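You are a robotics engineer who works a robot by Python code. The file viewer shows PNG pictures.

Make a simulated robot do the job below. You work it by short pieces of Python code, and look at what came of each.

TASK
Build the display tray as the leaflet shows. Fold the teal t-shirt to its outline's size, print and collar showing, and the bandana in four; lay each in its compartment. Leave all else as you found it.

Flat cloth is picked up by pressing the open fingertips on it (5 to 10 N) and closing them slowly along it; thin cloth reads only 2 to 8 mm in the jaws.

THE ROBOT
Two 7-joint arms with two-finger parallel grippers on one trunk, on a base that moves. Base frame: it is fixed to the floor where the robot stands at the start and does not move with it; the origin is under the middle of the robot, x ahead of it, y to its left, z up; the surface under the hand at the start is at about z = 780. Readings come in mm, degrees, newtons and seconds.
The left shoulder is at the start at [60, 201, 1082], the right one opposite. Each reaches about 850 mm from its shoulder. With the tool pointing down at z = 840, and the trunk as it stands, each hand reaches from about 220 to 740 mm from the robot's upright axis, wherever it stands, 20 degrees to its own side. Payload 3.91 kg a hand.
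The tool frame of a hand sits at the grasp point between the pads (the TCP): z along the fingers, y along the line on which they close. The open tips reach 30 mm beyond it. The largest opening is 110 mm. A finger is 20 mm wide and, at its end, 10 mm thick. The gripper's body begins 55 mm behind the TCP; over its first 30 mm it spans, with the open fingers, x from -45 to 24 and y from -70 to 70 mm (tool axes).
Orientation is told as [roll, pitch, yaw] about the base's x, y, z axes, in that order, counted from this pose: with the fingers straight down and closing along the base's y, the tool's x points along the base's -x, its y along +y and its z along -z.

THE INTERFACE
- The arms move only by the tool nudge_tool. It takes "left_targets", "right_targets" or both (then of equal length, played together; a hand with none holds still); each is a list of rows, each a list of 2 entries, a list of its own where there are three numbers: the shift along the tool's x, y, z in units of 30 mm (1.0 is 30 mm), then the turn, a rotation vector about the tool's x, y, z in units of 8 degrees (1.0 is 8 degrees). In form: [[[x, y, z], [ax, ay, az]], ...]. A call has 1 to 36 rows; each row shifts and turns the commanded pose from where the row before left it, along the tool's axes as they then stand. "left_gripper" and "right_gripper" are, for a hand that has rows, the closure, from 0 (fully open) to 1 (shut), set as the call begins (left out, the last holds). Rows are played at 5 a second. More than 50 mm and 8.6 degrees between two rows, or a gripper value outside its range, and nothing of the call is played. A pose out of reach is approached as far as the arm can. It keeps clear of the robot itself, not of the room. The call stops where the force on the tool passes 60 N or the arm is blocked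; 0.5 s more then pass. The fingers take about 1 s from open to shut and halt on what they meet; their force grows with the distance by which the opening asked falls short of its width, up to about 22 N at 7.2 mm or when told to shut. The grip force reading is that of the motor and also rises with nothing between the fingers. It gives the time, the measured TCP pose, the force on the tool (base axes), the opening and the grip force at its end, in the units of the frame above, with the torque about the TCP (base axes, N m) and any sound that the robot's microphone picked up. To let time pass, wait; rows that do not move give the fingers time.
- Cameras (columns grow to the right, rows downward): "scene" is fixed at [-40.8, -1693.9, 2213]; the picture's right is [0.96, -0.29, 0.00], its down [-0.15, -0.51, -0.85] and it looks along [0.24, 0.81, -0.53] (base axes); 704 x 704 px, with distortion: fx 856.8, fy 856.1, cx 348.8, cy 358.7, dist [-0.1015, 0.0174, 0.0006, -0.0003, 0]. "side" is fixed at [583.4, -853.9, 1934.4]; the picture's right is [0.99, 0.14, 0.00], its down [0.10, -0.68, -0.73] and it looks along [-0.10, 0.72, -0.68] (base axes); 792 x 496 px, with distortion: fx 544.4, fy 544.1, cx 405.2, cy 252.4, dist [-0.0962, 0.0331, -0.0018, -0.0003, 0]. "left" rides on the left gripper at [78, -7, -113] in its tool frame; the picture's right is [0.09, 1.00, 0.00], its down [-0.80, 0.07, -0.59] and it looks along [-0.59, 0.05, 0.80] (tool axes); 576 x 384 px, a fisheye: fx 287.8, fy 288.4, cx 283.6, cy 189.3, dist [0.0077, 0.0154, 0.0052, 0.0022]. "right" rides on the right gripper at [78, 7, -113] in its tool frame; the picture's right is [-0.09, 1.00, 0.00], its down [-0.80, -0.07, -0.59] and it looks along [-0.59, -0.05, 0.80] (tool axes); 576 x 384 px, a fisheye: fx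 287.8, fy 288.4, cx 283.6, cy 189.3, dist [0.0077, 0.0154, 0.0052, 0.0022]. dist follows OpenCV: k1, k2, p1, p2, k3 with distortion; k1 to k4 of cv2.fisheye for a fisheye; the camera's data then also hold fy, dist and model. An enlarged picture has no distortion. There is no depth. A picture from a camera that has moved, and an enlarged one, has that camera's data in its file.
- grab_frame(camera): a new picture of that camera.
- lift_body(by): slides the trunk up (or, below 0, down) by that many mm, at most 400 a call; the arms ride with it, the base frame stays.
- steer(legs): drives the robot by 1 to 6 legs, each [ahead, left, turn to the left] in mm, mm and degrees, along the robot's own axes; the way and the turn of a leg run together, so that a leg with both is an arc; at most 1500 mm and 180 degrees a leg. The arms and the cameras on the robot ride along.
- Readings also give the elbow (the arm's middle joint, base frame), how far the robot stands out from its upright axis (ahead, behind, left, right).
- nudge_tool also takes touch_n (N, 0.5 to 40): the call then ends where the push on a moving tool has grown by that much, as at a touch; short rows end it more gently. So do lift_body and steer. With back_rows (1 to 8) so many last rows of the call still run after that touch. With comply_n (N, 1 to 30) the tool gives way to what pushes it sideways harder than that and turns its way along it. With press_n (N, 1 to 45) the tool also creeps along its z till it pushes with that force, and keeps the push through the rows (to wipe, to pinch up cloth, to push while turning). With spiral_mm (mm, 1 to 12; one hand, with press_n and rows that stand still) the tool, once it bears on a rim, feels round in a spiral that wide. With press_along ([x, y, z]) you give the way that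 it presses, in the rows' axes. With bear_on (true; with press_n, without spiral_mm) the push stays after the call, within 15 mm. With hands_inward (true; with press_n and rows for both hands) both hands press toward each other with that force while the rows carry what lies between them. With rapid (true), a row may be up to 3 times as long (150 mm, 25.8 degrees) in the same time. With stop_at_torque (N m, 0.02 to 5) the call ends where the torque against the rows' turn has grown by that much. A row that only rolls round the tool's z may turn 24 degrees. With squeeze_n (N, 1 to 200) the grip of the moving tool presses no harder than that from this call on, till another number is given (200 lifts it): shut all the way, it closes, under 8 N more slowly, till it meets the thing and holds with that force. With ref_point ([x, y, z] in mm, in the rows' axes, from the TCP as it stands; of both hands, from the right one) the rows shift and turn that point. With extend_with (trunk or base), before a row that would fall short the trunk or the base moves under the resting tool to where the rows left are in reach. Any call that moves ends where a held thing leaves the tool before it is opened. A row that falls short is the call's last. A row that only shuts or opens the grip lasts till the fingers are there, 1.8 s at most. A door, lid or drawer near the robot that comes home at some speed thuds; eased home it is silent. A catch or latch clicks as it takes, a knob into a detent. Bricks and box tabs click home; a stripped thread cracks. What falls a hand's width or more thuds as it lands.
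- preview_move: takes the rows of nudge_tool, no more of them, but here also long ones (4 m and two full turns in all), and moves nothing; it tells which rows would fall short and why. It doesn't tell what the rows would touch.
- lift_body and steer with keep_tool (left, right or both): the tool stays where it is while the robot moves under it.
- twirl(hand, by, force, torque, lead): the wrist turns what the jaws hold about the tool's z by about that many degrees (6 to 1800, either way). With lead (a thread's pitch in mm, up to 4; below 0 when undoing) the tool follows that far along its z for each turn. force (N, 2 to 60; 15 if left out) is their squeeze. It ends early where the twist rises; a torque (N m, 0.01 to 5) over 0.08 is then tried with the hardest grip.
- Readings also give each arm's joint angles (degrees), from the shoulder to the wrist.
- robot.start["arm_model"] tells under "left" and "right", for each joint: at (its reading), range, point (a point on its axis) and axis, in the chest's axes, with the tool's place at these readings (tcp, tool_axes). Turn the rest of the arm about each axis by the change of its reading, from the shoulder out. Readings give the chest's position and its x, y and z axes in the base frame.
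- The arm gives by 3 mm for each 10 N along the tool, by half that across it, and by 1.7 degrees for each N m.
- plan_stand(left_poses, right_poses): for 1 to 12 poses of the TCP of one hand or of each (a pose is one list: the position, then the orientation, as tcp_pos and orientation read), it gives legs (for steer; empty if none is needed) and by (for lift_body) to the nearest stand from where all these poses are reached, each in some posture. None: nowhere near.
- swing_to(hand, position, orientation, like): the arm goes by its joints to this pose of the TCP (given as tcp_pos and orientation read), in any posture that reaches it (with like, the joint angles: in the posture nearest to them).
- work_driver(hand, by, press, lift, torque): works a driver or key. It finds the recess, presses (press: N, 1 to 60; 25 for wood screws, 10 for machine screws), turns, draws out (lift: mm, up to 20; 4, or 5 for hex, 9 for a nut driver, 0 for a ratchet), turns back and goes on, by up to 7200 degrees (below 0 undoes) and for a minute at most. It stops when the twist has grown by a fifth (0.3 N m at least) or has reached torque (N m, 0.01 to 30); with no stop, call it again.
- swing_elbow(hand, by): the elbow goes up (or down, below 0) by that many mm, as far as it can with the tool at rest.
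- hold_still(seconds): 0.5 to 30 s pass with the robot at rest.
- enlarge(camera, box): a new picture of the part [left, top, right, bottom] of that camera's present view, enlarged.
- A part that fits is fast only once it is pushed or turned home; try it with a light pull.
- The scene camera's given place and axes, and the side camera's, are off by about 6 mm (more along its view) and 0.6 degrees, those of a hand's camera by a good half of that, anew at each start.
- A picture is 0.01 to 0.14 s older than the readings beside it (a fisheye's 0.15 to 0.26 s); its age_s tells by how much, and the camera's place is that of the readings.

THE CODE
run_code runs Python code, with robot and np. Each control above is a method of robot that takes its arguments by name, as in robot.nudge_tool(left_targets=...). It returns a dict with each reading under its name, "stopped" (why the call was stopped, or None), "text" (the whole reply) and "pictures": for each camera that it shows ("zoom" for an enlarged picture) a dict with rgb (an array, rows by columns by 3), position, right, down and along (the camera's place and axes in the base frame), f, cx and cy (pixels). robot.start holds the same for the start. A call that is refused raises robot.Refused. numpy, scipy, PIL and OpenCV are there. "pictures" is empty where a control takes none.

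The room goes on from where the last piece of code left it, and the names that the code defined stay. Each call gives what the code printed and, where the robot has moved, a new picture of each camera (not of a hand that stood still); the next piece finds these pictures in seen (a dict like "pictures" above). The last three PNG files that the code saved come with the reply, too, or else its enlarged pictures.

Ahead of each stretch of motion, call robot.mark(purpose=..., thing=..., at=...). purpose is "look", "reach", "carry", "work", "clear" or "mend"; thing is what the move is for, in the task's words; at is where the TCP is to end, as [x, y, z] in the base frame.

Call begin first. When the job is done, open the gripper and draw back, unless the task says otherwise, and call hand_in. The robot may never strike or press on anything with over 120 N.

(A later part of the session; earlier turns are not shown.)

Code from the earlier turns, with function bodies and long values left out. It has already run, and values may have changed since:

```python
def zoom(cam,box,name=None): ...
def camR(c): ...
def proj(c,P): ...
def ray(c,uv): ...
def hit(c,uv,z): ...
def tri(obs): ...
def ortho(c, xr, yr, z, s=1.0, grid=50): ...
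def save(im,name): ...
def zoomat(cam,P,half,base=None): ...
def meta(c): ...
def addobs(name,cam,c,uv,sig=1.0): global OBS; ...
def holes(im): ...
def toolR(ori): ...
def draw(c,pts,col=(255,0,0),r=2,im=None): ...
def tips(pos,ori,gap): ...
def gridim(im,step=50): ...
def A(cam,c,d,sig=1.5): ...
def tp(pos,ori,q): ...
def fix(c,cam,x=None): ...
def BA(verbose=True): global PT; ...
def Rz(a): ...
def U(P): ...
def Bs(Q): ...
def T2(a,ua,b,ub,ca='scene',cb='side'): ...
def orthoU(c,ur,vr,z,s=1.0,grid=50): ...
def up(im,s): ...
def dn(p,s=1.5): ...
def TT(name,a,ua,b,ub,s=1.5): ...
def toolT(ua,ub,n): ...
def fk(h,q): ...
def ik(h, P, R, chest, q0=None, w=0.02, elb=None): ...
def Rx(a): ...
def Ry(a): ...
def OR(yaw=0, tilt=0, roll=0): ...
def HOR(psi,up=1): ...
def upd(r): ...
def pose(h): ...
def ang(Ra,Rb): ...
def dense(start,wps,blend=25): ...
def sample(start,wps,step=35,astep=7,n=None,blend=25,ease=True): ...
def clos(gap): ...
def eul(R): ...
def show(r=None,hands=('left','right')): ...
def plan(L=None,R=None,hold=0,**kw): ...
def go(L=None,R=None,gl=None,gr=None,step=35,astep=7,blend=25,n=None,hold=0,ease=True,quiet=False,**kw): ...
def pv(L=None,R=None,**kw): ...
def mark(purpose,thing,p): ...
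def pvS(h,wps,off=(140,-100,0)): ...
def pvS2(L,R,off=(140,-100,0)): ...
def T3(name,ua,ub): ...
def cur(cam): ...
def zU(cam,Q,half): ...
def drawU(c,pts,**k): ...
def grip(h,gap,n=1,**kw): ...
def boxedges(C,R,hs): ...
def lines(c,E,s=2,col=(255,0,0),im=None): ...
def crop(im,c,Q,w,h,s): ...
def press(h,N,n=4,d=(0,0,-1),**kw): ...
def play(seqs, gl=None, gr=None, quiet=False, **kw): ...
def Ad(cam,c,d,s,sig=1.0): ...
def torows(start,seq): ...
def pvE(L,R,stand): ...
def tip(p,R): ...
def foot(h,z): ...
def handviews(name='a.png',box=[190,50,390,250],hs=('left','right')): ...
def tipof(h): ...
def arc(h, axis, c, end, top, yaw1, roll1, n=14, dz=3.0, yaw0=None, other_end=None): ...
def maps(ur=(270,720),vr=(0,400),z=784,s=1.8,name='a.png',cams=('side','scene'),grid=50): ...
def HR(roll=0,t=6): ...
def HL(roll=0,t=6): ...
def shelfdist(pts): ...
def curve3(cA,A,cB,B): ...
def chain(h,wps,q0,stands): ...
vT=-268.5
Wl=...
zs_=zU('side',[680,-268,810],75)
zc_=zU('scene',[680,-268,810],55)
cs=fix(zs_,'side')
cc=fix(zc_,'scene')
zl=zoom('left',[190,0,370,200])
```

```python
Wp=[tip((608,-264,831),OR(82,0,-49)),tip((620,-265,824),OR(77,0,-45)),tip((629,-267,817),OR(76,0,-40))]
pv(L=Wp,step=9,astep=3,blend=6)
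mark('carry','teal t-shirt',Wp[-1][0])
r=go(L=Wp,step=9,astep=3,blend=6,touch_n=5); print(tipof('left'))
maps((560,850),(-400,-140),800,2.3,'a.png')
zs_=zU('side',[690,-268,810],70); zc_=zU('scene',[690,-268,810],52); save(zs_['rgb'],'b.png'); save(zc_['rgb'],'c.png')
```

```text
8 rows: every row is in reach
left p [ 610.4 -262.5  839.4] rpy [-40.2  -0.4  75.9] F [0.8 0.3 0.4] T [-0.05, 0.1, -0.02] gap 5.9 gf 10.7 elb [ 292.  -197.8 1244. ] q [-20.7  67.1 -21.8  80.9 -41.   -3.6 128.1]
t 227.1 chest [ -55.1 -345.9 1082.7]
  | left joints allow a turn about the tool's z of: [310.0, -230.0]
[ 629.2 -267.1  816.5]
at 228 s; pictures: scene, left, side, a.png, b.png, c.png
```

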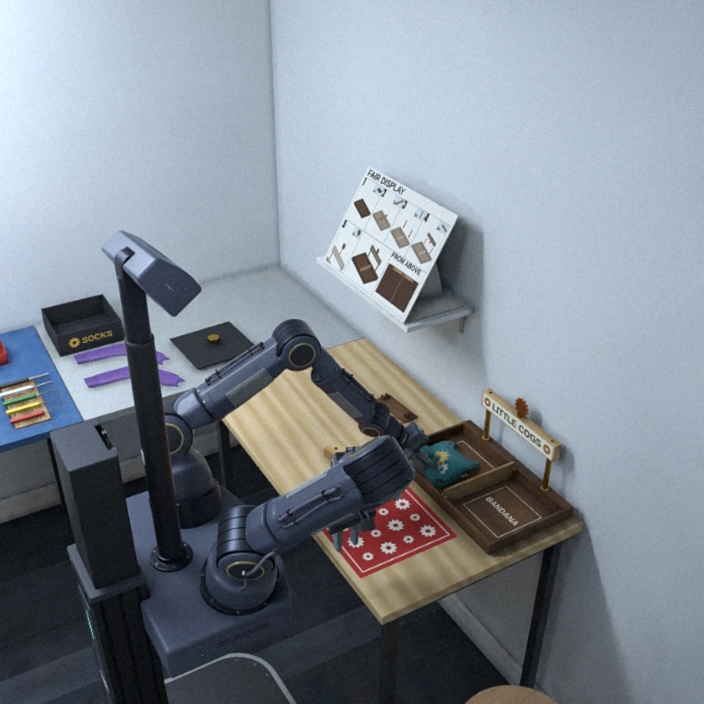

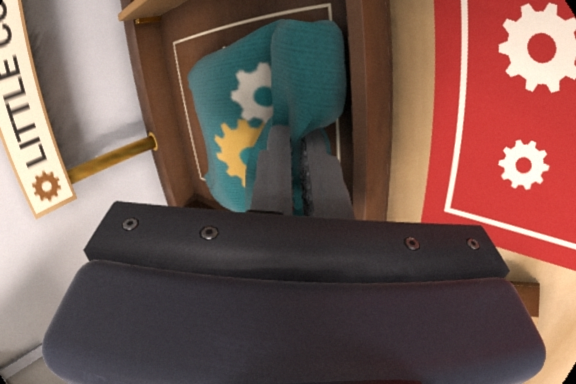

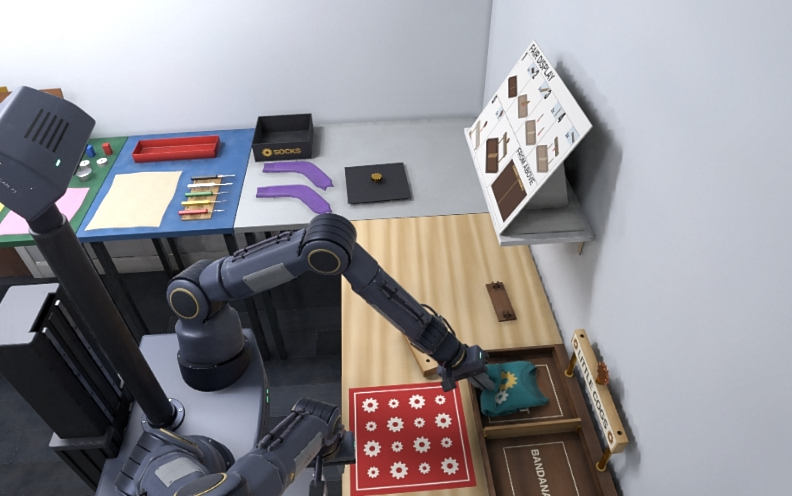

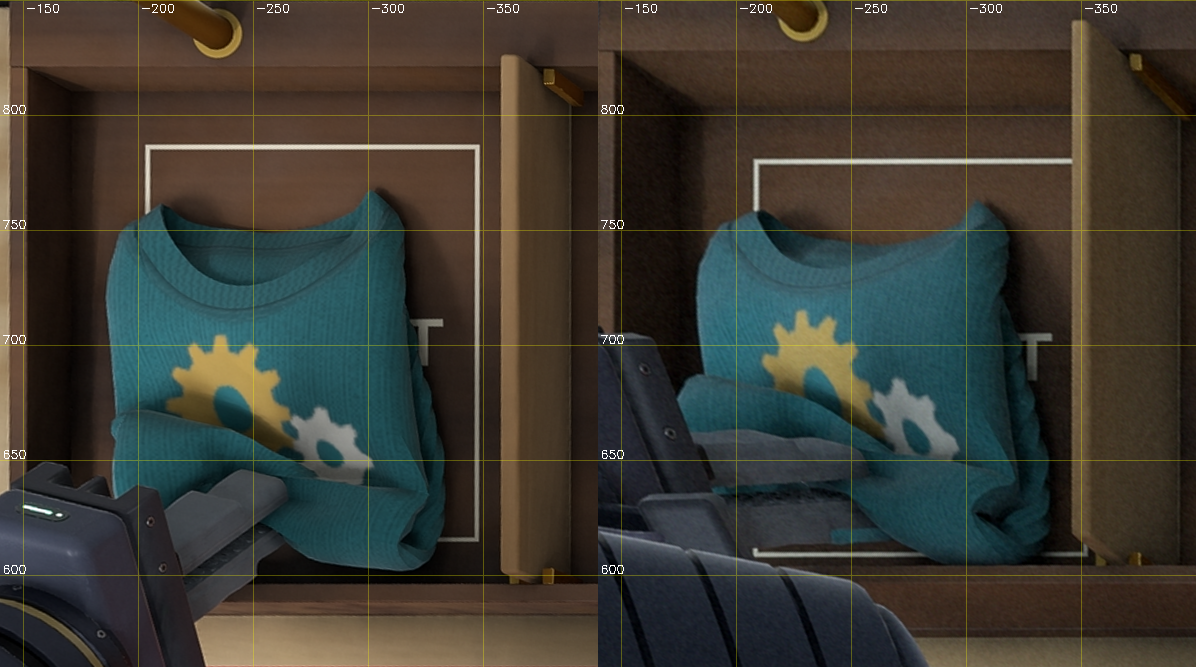

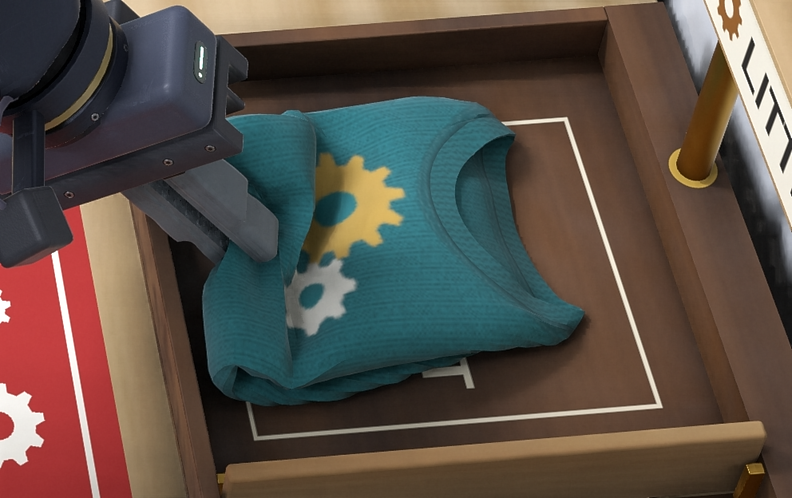

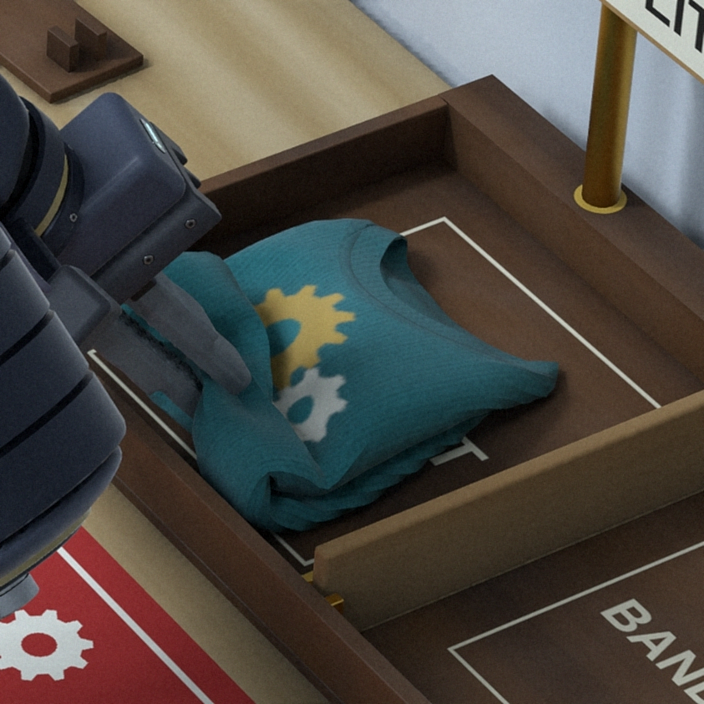

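```python
Wp=[tip((616,-268,826),OR(80,0,-42)),tip((602,-270,833),OR(85,0,-45))]
mark('mend','teal t-shirt',Wp[-1][0])
r=go(L=Wp,step=10,astep=3,blend=6); print(tipof('left'))
maps((560,850),(-400,-140),800,2.3,'a.png')
zs_=zU('side',[690,-268,810],70); zc_=zU('scene',[690,-268,810],52); save(zs_['rgb'],'b.png'); save(zc_['rgb'],'c.png')
```

```text
left p [ 581.  -268.6  854.3] rpy [-44.9  -0.1  85.1] F [ 1.7  0.2 -0.5] T [-0.03, 0.11, -0.02] gap 5.9 gf 10.8 elb [ 252.9 -291.4 1252. ] q [-38.6  71.6 -41.2  90.9 -21.8 -13.4 134.6]
t 228.9 chest [ -55.3 -346.2 1082.7]
  | left joints allow a turn about the tool's z of: [170.0, -220.0]
[ 602.1 -270.3  833. ]
at 229 s; pictures: scene, left, side, a.png, b.png, c.png
```

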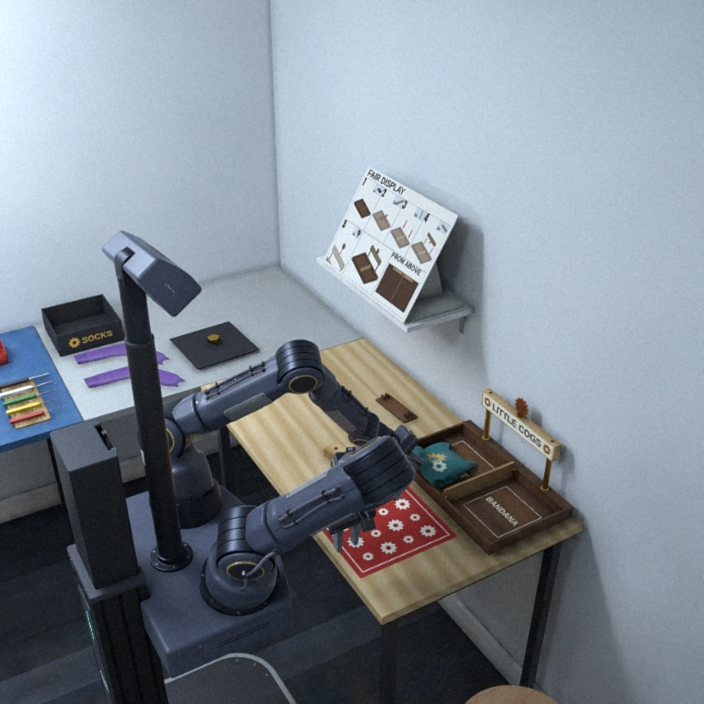

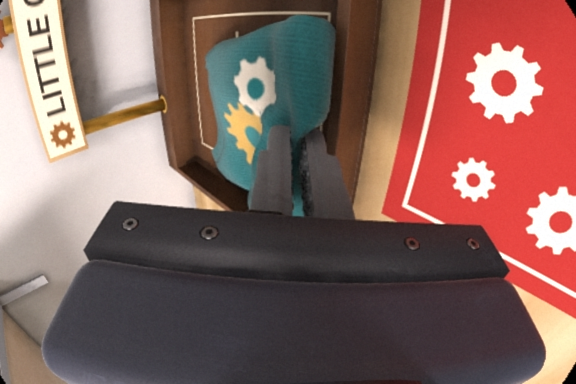

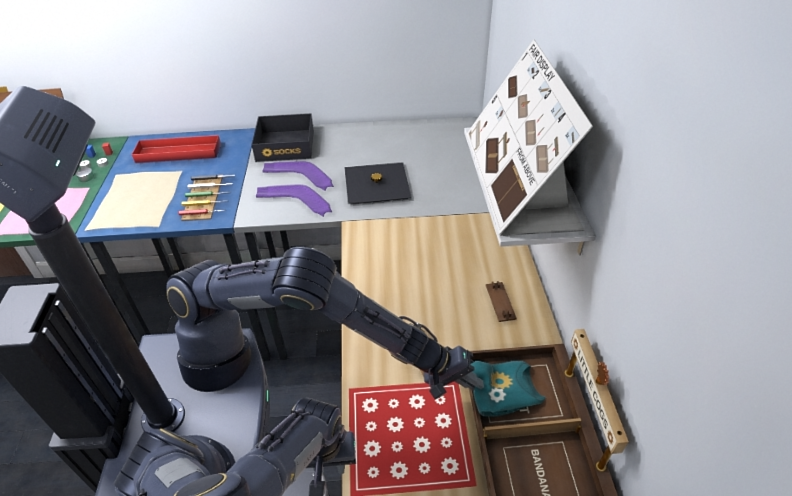

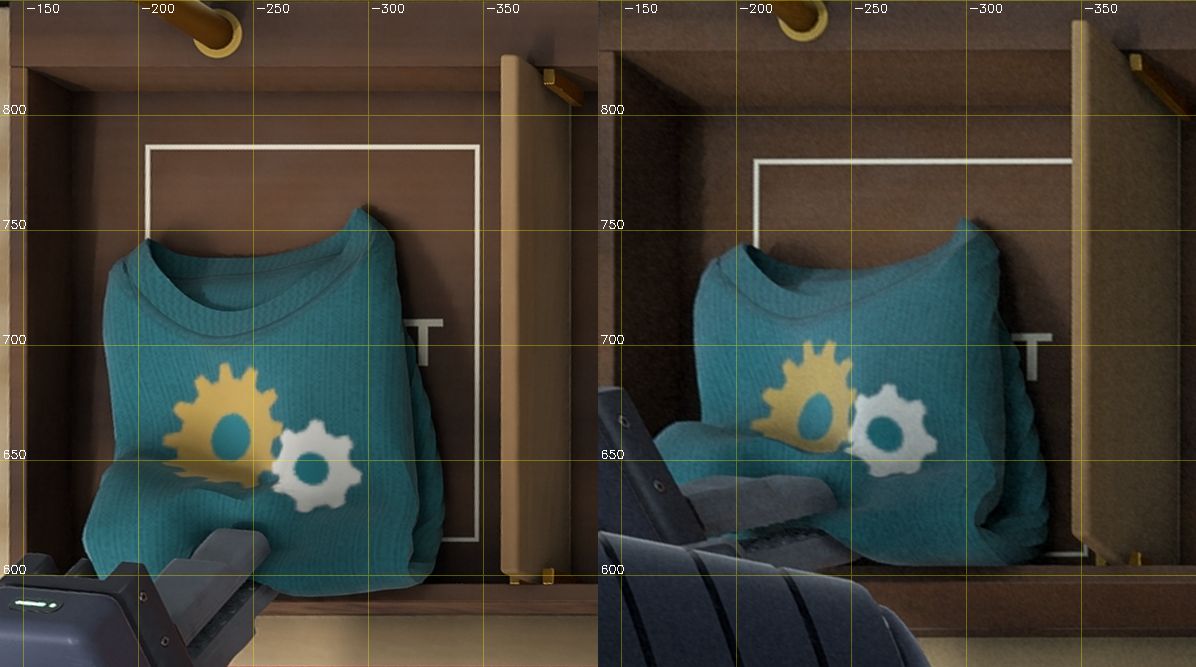

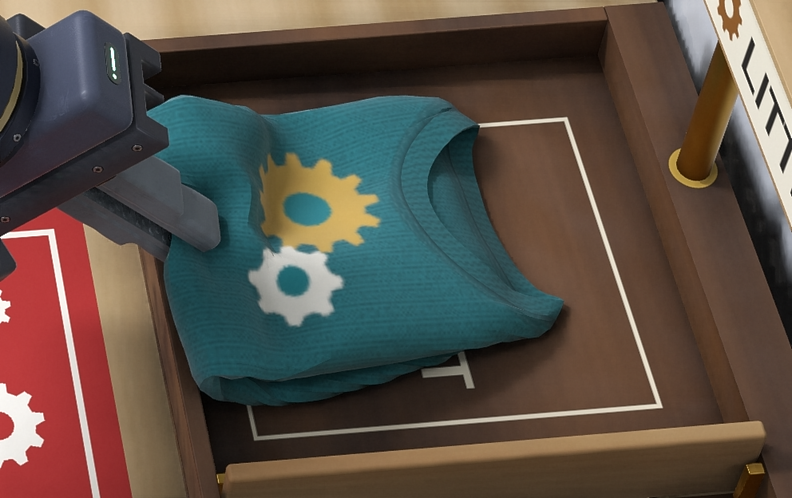

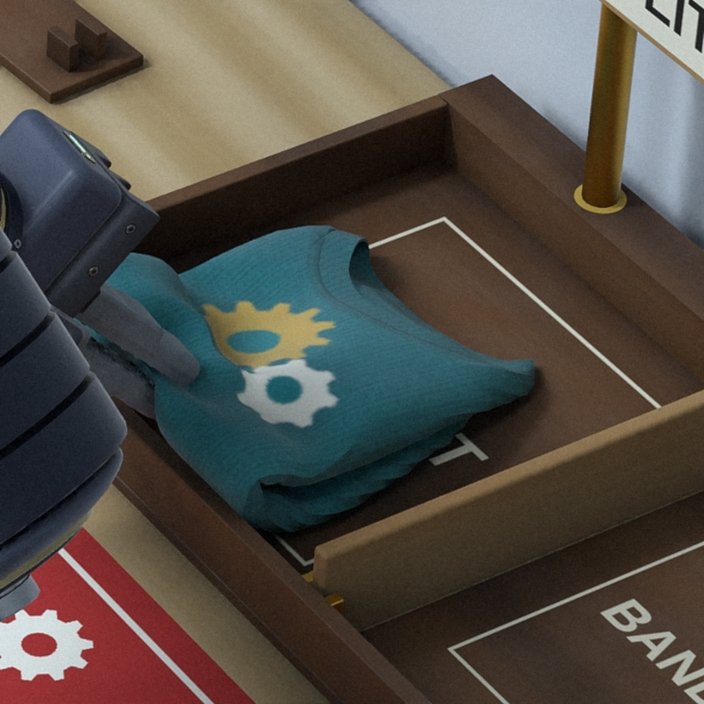

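```python
t=tipof('left'); R=pose('left')[1]
s0=[tip(t+[2,0,5],R),tip(t+[3,0,7],R),tip(t+[2,0,8],R)]
s1=sample(s0[-1],[tip(t+[-16,0,30],R),tip((605,-268,890),OR(70,0,-36))],step=18,blend=8)
print(len(s1))
mark('clear','teal t-shirt',s1[-1][0])
r=play({'left':s0+s1},gl=24); print(tipof('left'))
maps((560,850),(-400,-140),802,2.3,'a.png')
zs_=zU('side',[690,-268,810],70); zc_=zU('scene',[690,-268,810],52); save(zs_['rgb'],'b.png'); save(zc_['rgb'],'c.png')
```

```text
6
left p [ 588.3 -261.8  913.5] rpy [-36.1   0.2  70.2] F [1.5 0.2 0. ] T [-0.02, 0.16, -0.05] gap 23.8 gf 0.0 elb [ 266.9 -110.9 1288. ] q [ -9.2  53.2   0.   85.2 -47.9  13.1 117. ]
t 231.7 chest [ -55.2 -345.7 1083. ]
  | left joints allow a turn about the tool's z of: [300.0, -150.0]
[ 604.9 -267.9  889.3]
at 232 s; pictures: scene, left, side, a.png, b.png, c.png
```

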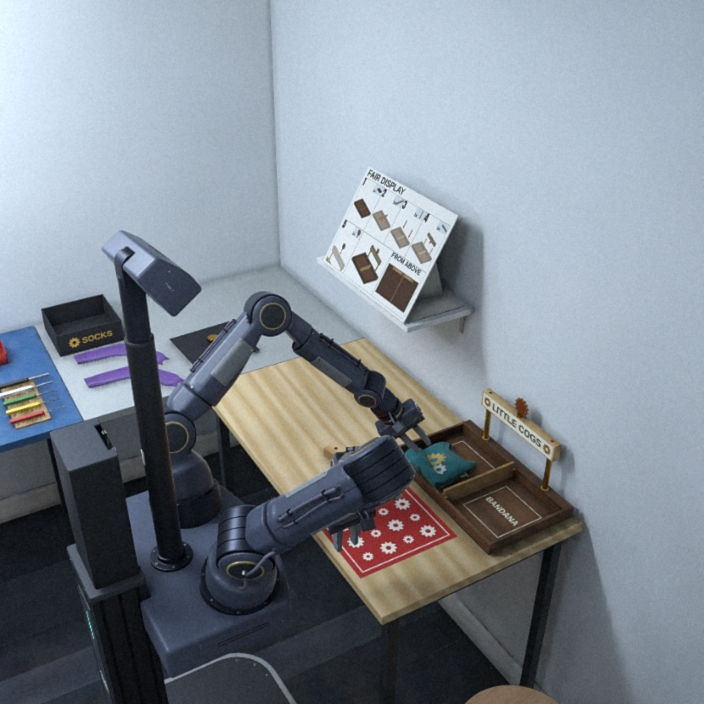

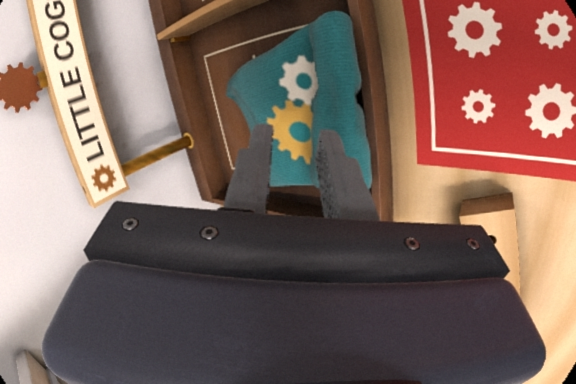

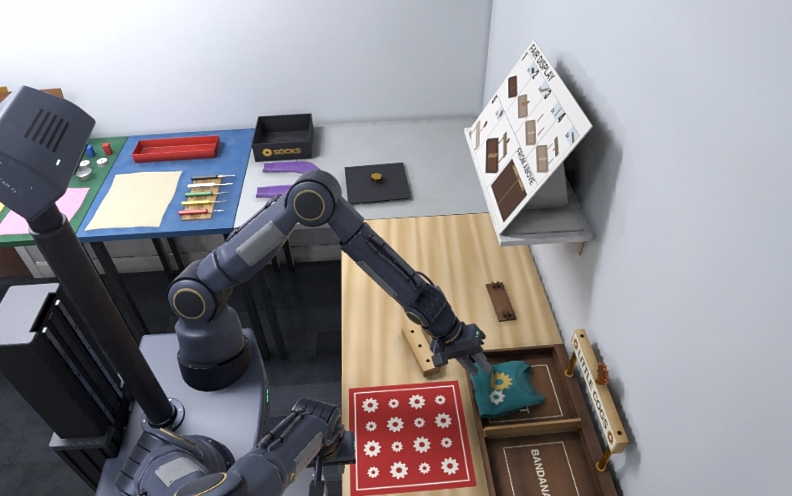

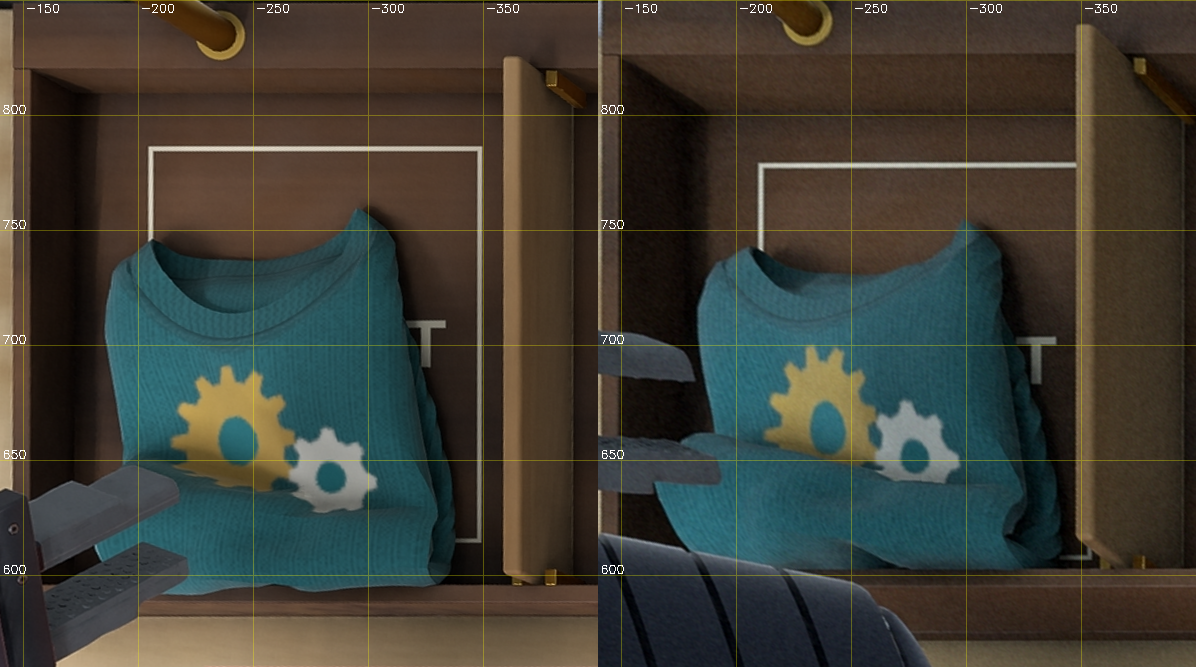

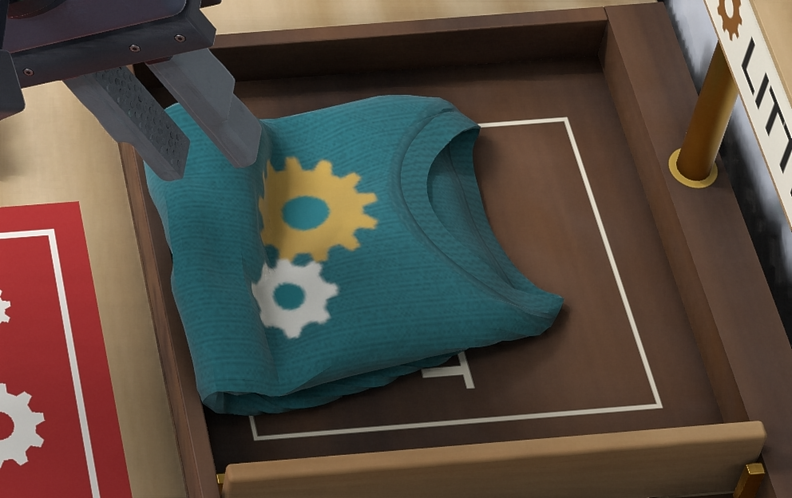

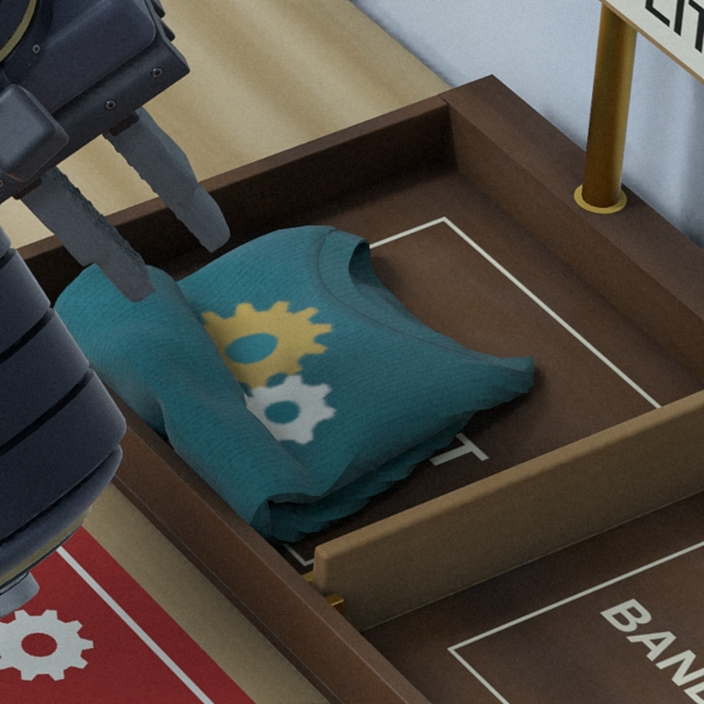

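```python
Rq=OR(7.5,30,0)
w=[tip((660,-260,885),OR(30,22,-12)),tip((699,-254,850),Rq),tip((699,-254,822),Rq)]
pv(L=w+[tip((699,-254,800),Rq),tip((737,-265,803),OR(-2,30,0))])
mark('reach','teal t-shirt',tip((699,-254,805),Rq)[0])
r=go(L=w,gl=70,step=30,astep=7.5,blend=15)
r=go(L=[tip((699,-254,799),Rq)],step=3,ease=False,touch_n=2.5); print(tipof('left'))
zs_=zU('side',[690,-268,810],70); zc_=zU('scene',[690,-268,810],52); save(zs_['rgb'],'b.png'); save(zc_['rgb'],'c.png')
```

```text
14 rows: every row is in reach
left p [ 684.1 -256.9  847.5] rpy [  0.3 -29.8   6.9] F [ 1.2  0.6 -0.4] T [-0.07, 0.1, -0.02] gap 69.4 gf 0.1 elb [ 328.2 -147.5 1164. ] q [ -6.2  77.5  10.9  46.7 -59.   40.9  48.2]
t 234.7 chest [ -54.9 -345.8 1083. ]
  | left joints allow a turn about the tool's z of: [220.0, -160.0]
STOPPED: stopped in row 8 (left hand): the force on the tool changed by as much as was asked; the commanded pose now lies on the row's line, as far along as the tool got
left p [ 684.4 -255.4  830. ] rpy [ -0.6 -29.9   7.9] F [ 1. -0.  2.] T [-0.04, 0.07, 0.01] gap 69.4 gf 0.2 elb [ 330.8 -145.1 1151. ] q [ -5.   79.4  12.   46.1 -61.1  39.7  49.8]
t 237.0 chest [ -55.  -345.9 1082.7]
  | left joints allow a turn about the tool's z of: [220.0, -130.0]
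[ 699.2 -253.7  804. ]
at 237 s; pictures: scene, left, side, b.png, c.png
```

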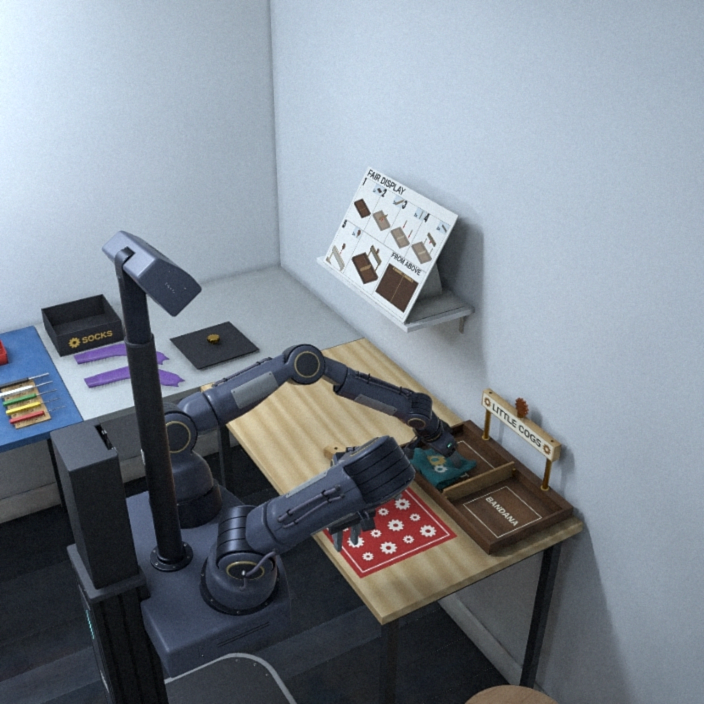

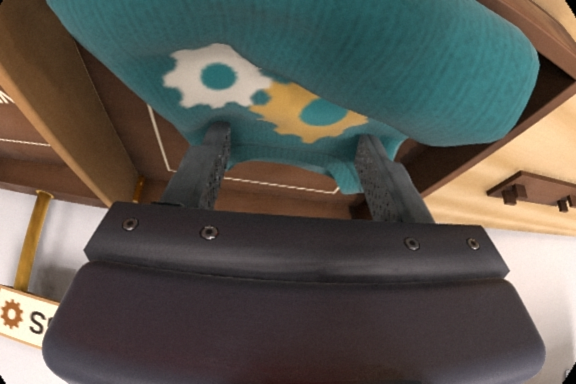

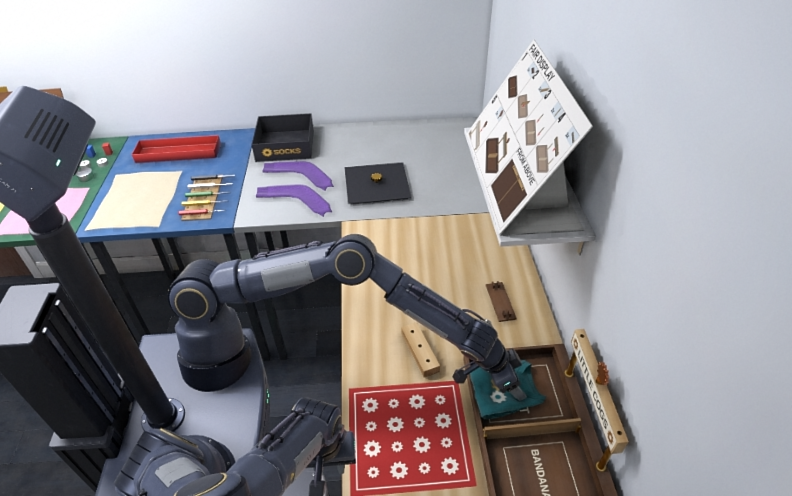

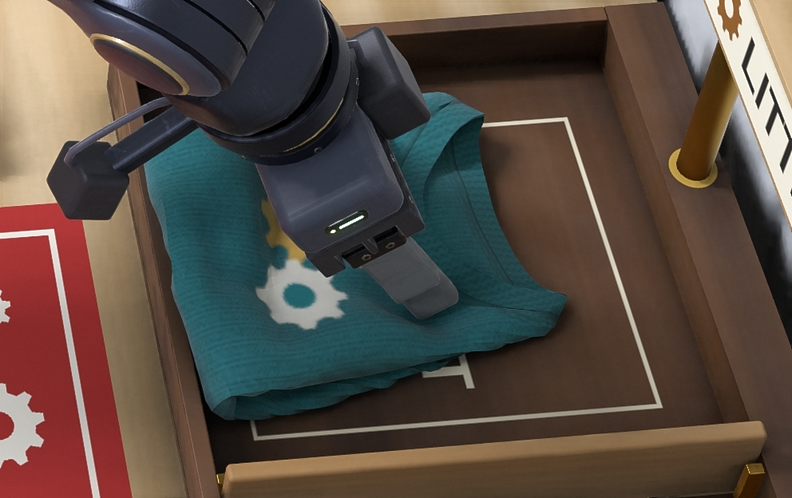

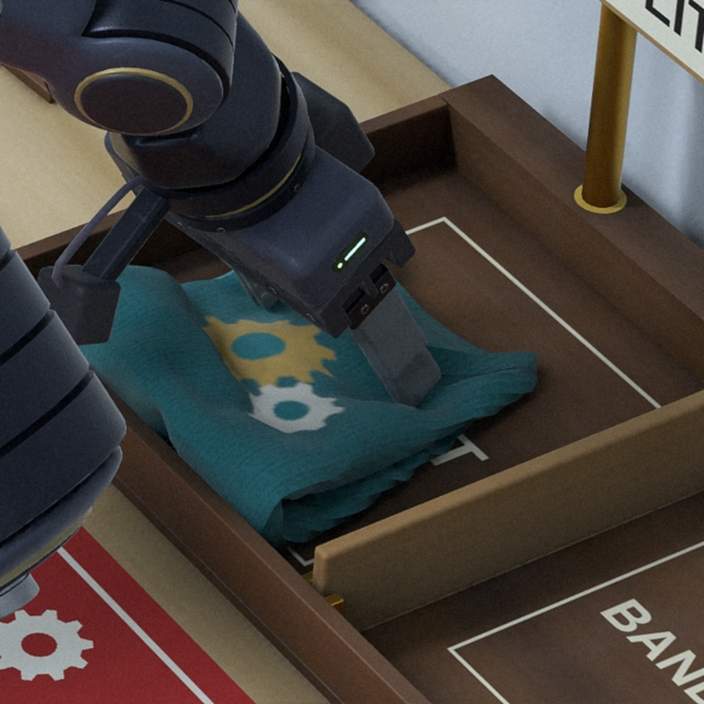

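```python
w=[tip((735,-266,803.6),OR(-2.5,30,0))]
mark('work','teal t-shirt',w[-1][0])
r=go(L=w,step=6,astep=2); print(tipof('left'))
maps((560,850),(-400,-140),802,2.3,'a.png')
zs_=zU('side',[700,-268,810],70); zc_=zU('scene',[700,-268,810],52); save(zs_['rgb'],'b.png'); save(zc_['rgb'],'c.png')
```

```text
left p [ 718.9 -266.   829.9] rpy [  0.1 -30.   -2.2] F [0.7 0.8 1.5] T [-0.06, 0.14, -0.03] gap 69.4 gf 0.0 elb [ 336.8 -154.7 1105. ] q [ -3.9  87.4  20.3  28.6 -56.3  44.2  26.3]
t 239.0 chest [ -55.  -345.8 1082.7]
  | left joints allow a turn about the tool's z of: [200.0, -150.0]
[ 733.9 -266.6  803.9]
at 239 s; pictures: scene, left, side, a.png, b.png, c.png
```

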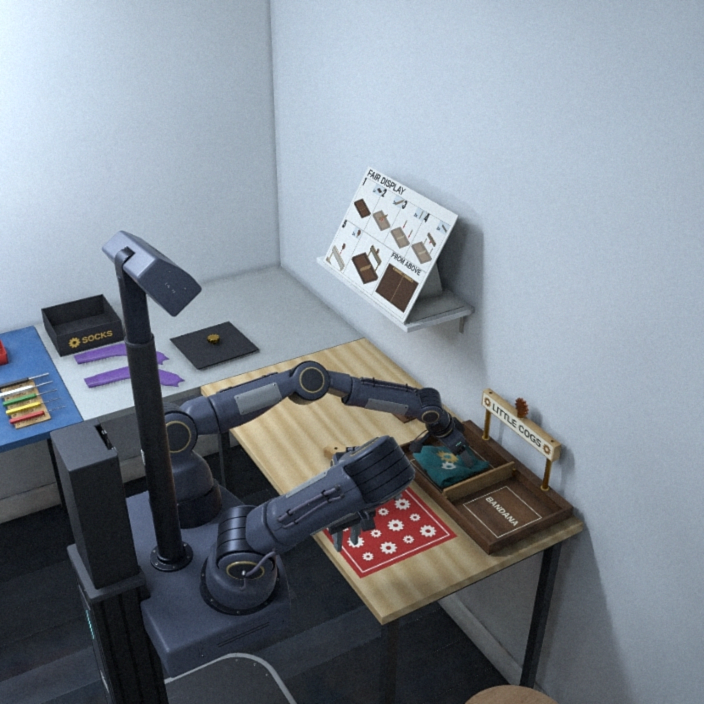

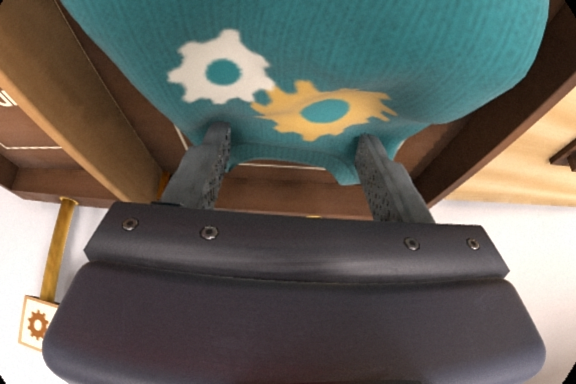

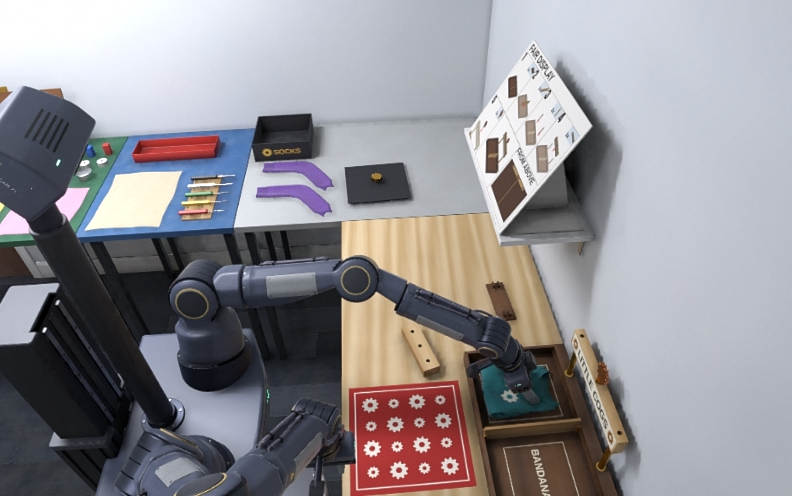

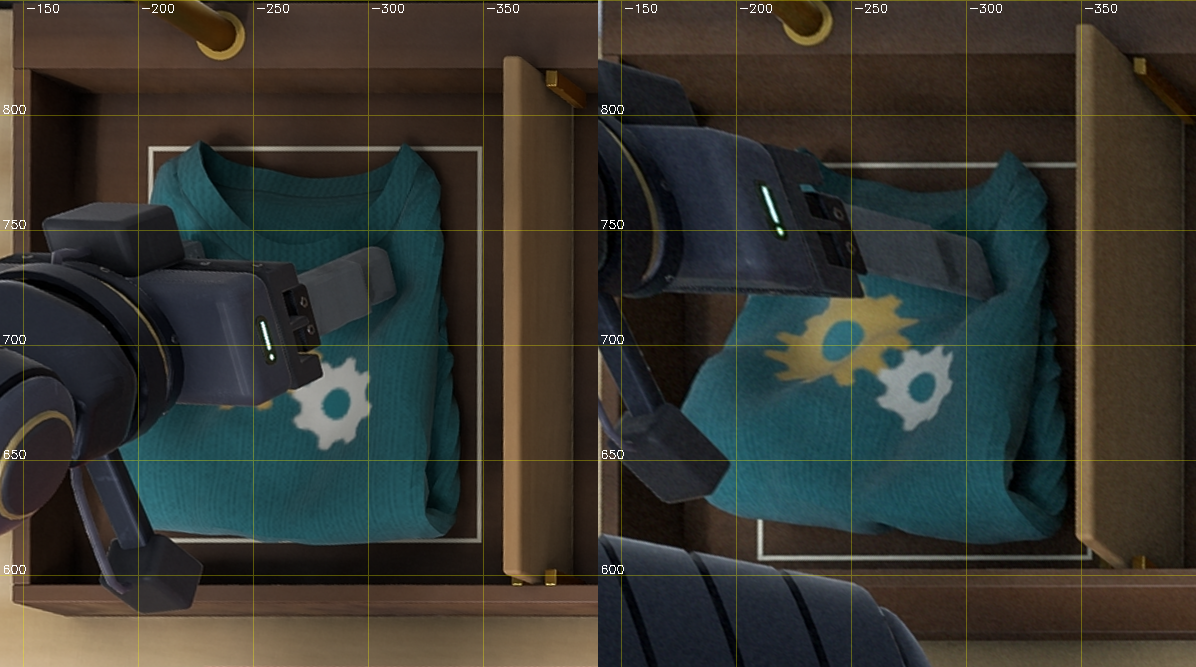

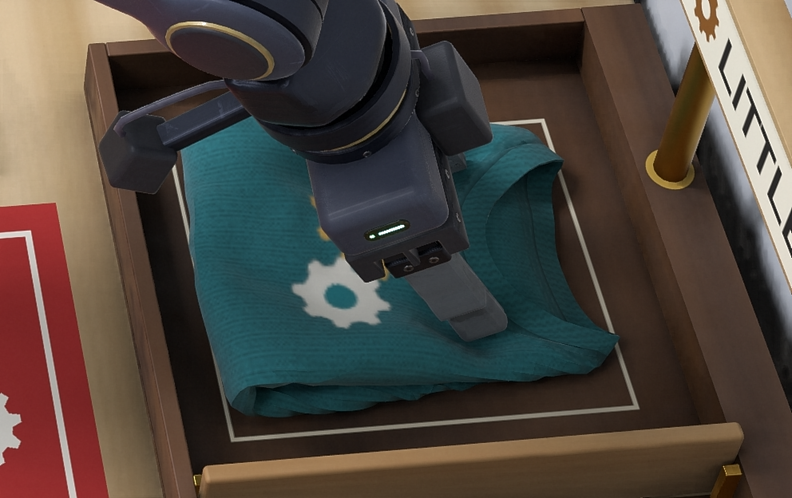

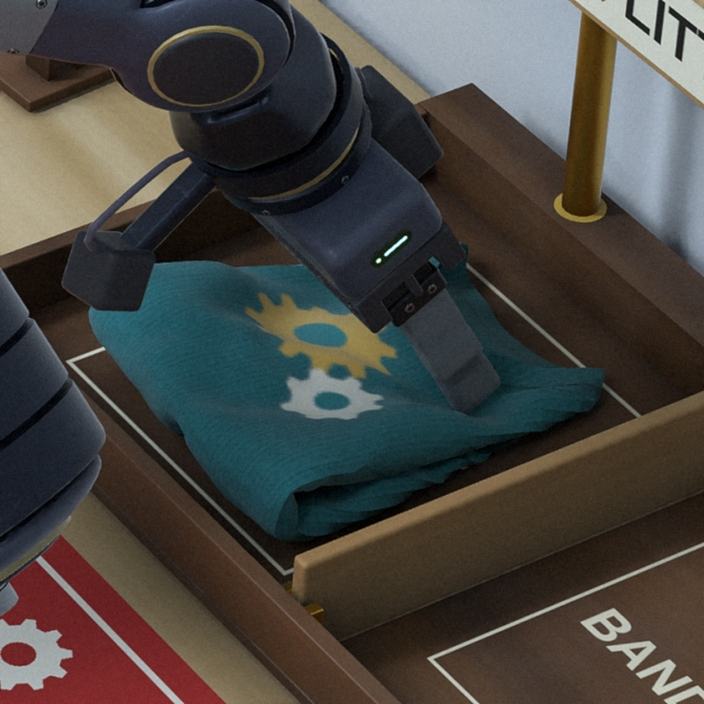

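```python
uF,uN=547,310; RF=lambda r=0:OR(0,6,r); RN=lambda r=0:OR(0,0,r)
Lw=[tip((728,-266,840),OR(-2,30,0)),tip((660,-320,885),OR(0,24,0)),tip((565,-440,860),OR(0,10,0)),tip((uF,-464,825),RF()),tip((uF,-464,795),RF())]
Rw=[tip((290,-466,860),OR(30,2,0)),tip((uN,-464,825),RN()),tip((uN,-464,795),RN())]
def foldpath(p0,p1,top,Rf,r1,n=16):
    out=[]
    for i in range(1,n+1):
        s=i/n; s=0.5*s+0.5*(3*s*s-2*s**3)
        t=np.array(p0,float)+(np.array(p1,float)-p0)*s; t[2]+=(top-(p0[2]+p1[2])/2)*np.sin(np.pi*s)
        out.append(tip(t,Rf(r1*s)))
    return out
fl=foldpath(np.array([uF,-453,784.]),np.array([uF,-250,797.]),868,RF,-45); fr=foldpath(np.array([uN,-453,784.]),np.array([uN,-250,797.]),868,RN,-45)
a=plan(Lw,Rw,step=35,astep=7.5,blend=20); n=len(a['left_targets']); print(n)
sl=sample(pose('left'),Lw,n=n,step=35,astep=7.5,blend=20); sr=sample(pose('right'),Rw,n=n,step=35,astep=7.5,blend=20)
r=robot.preview_move(left_targets=torows(pose('left'),sl+fl),right_targets=torows(pose('right'),sr+fr)); print(r['text'])
```

```text
15
every row is in reach
at 239 s; pictures: scene, side
```

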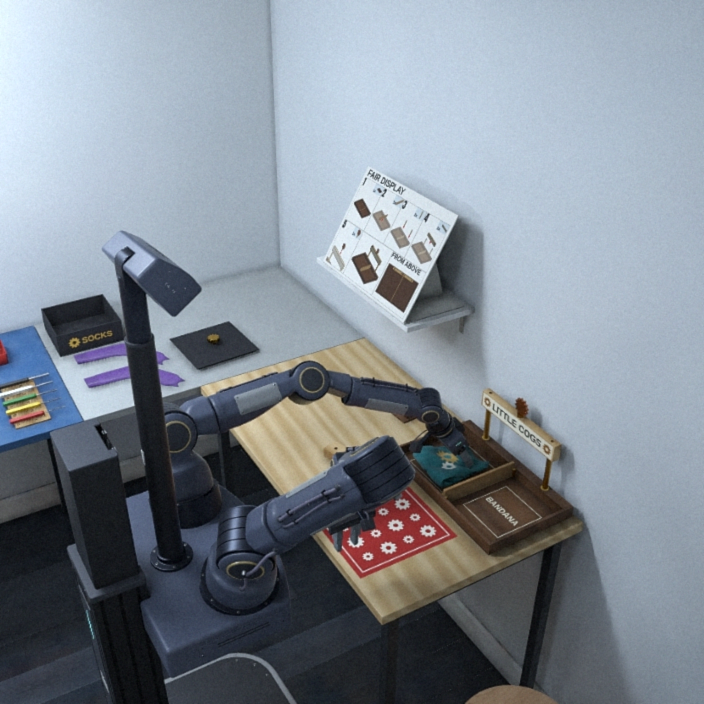

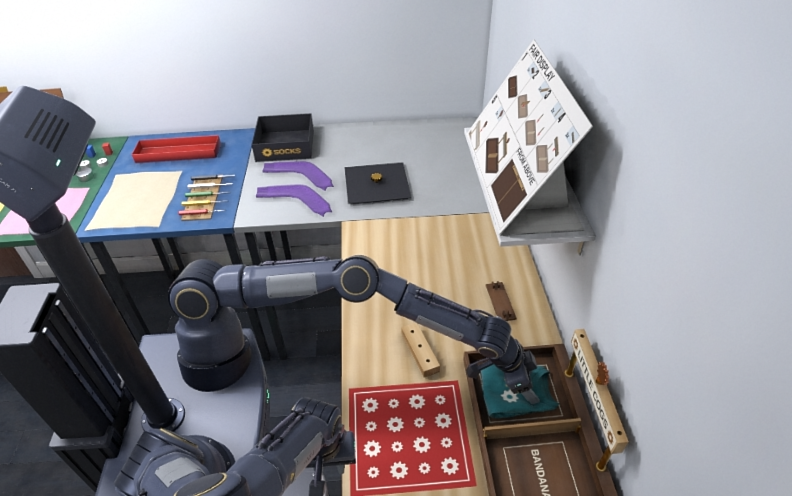

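```python
w=[tip((733,-266,820),OR(-2,30,0)),tip((720,-272,855),OR(-2,29,0))]
mark('clear','teal t-shirt',w[-1][0])
r=go(L=w,step=22,ease=False,blend=8,quiet=True)
Lw=[tip((660,-320,885),OR(0,24,0)),tip((565,-440,860),OR(0,10,0)),tip((uF,-464,825),RF()),tip((uF,-464,792),RF())]
Rw=[tip((290,-466,860),OR(30,2,0)),tip((uN,-464,825),RN()),tip((uN,-464,792),RN())]
mark('reach','bandana',Lw[-1][0])
r=go(Lw,Rw,gl=28,gr=28,step=35,astep=7.5,blend=20); print(tipof('left'),tipof('right'))
maps((560,850),(-400,-140),802,2.3,'a.png')
handviews('b.png',[190,40,390,240])
```

```text
left p [ 544.4 -463.4  822.2] rpy [ 0.4 -6.1  0.1] F [ 0.6 -0.4 -0.3] T [0.05, 0.06, 0.01] gap 27.7 gf 0.0 elb [ 313.2 -257.  1137. ] q [-22.5  88.3  20.8  38.6 -47.3  65.4  47.2]
right p [ 309.9 -464.5  821.9] rpy [-0.1 -0.1 -0.1] F [-0.1 -0.2  0.4] T [0.03, -0.02, 0.01] gap 27.2 gf 0.1 elb [ 262.4 -641.5 1280. ] q [  5.7  49.6  18.6 121.6 -72.   36.2  76.5]
t 244.2 chest [ -54.8 -346.2 1083.1]
  | left joints allow a turn about the tool's z of: [220.0, -130.0]
  | right joints allow a turn about the tool's z of: [220.0, -250.0]
[ 547.6 -463.2  792.4] [ 309.9 -464.6  791.9]
at 244 s; pictures: scene, right, left, side, a.png, b.png
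```

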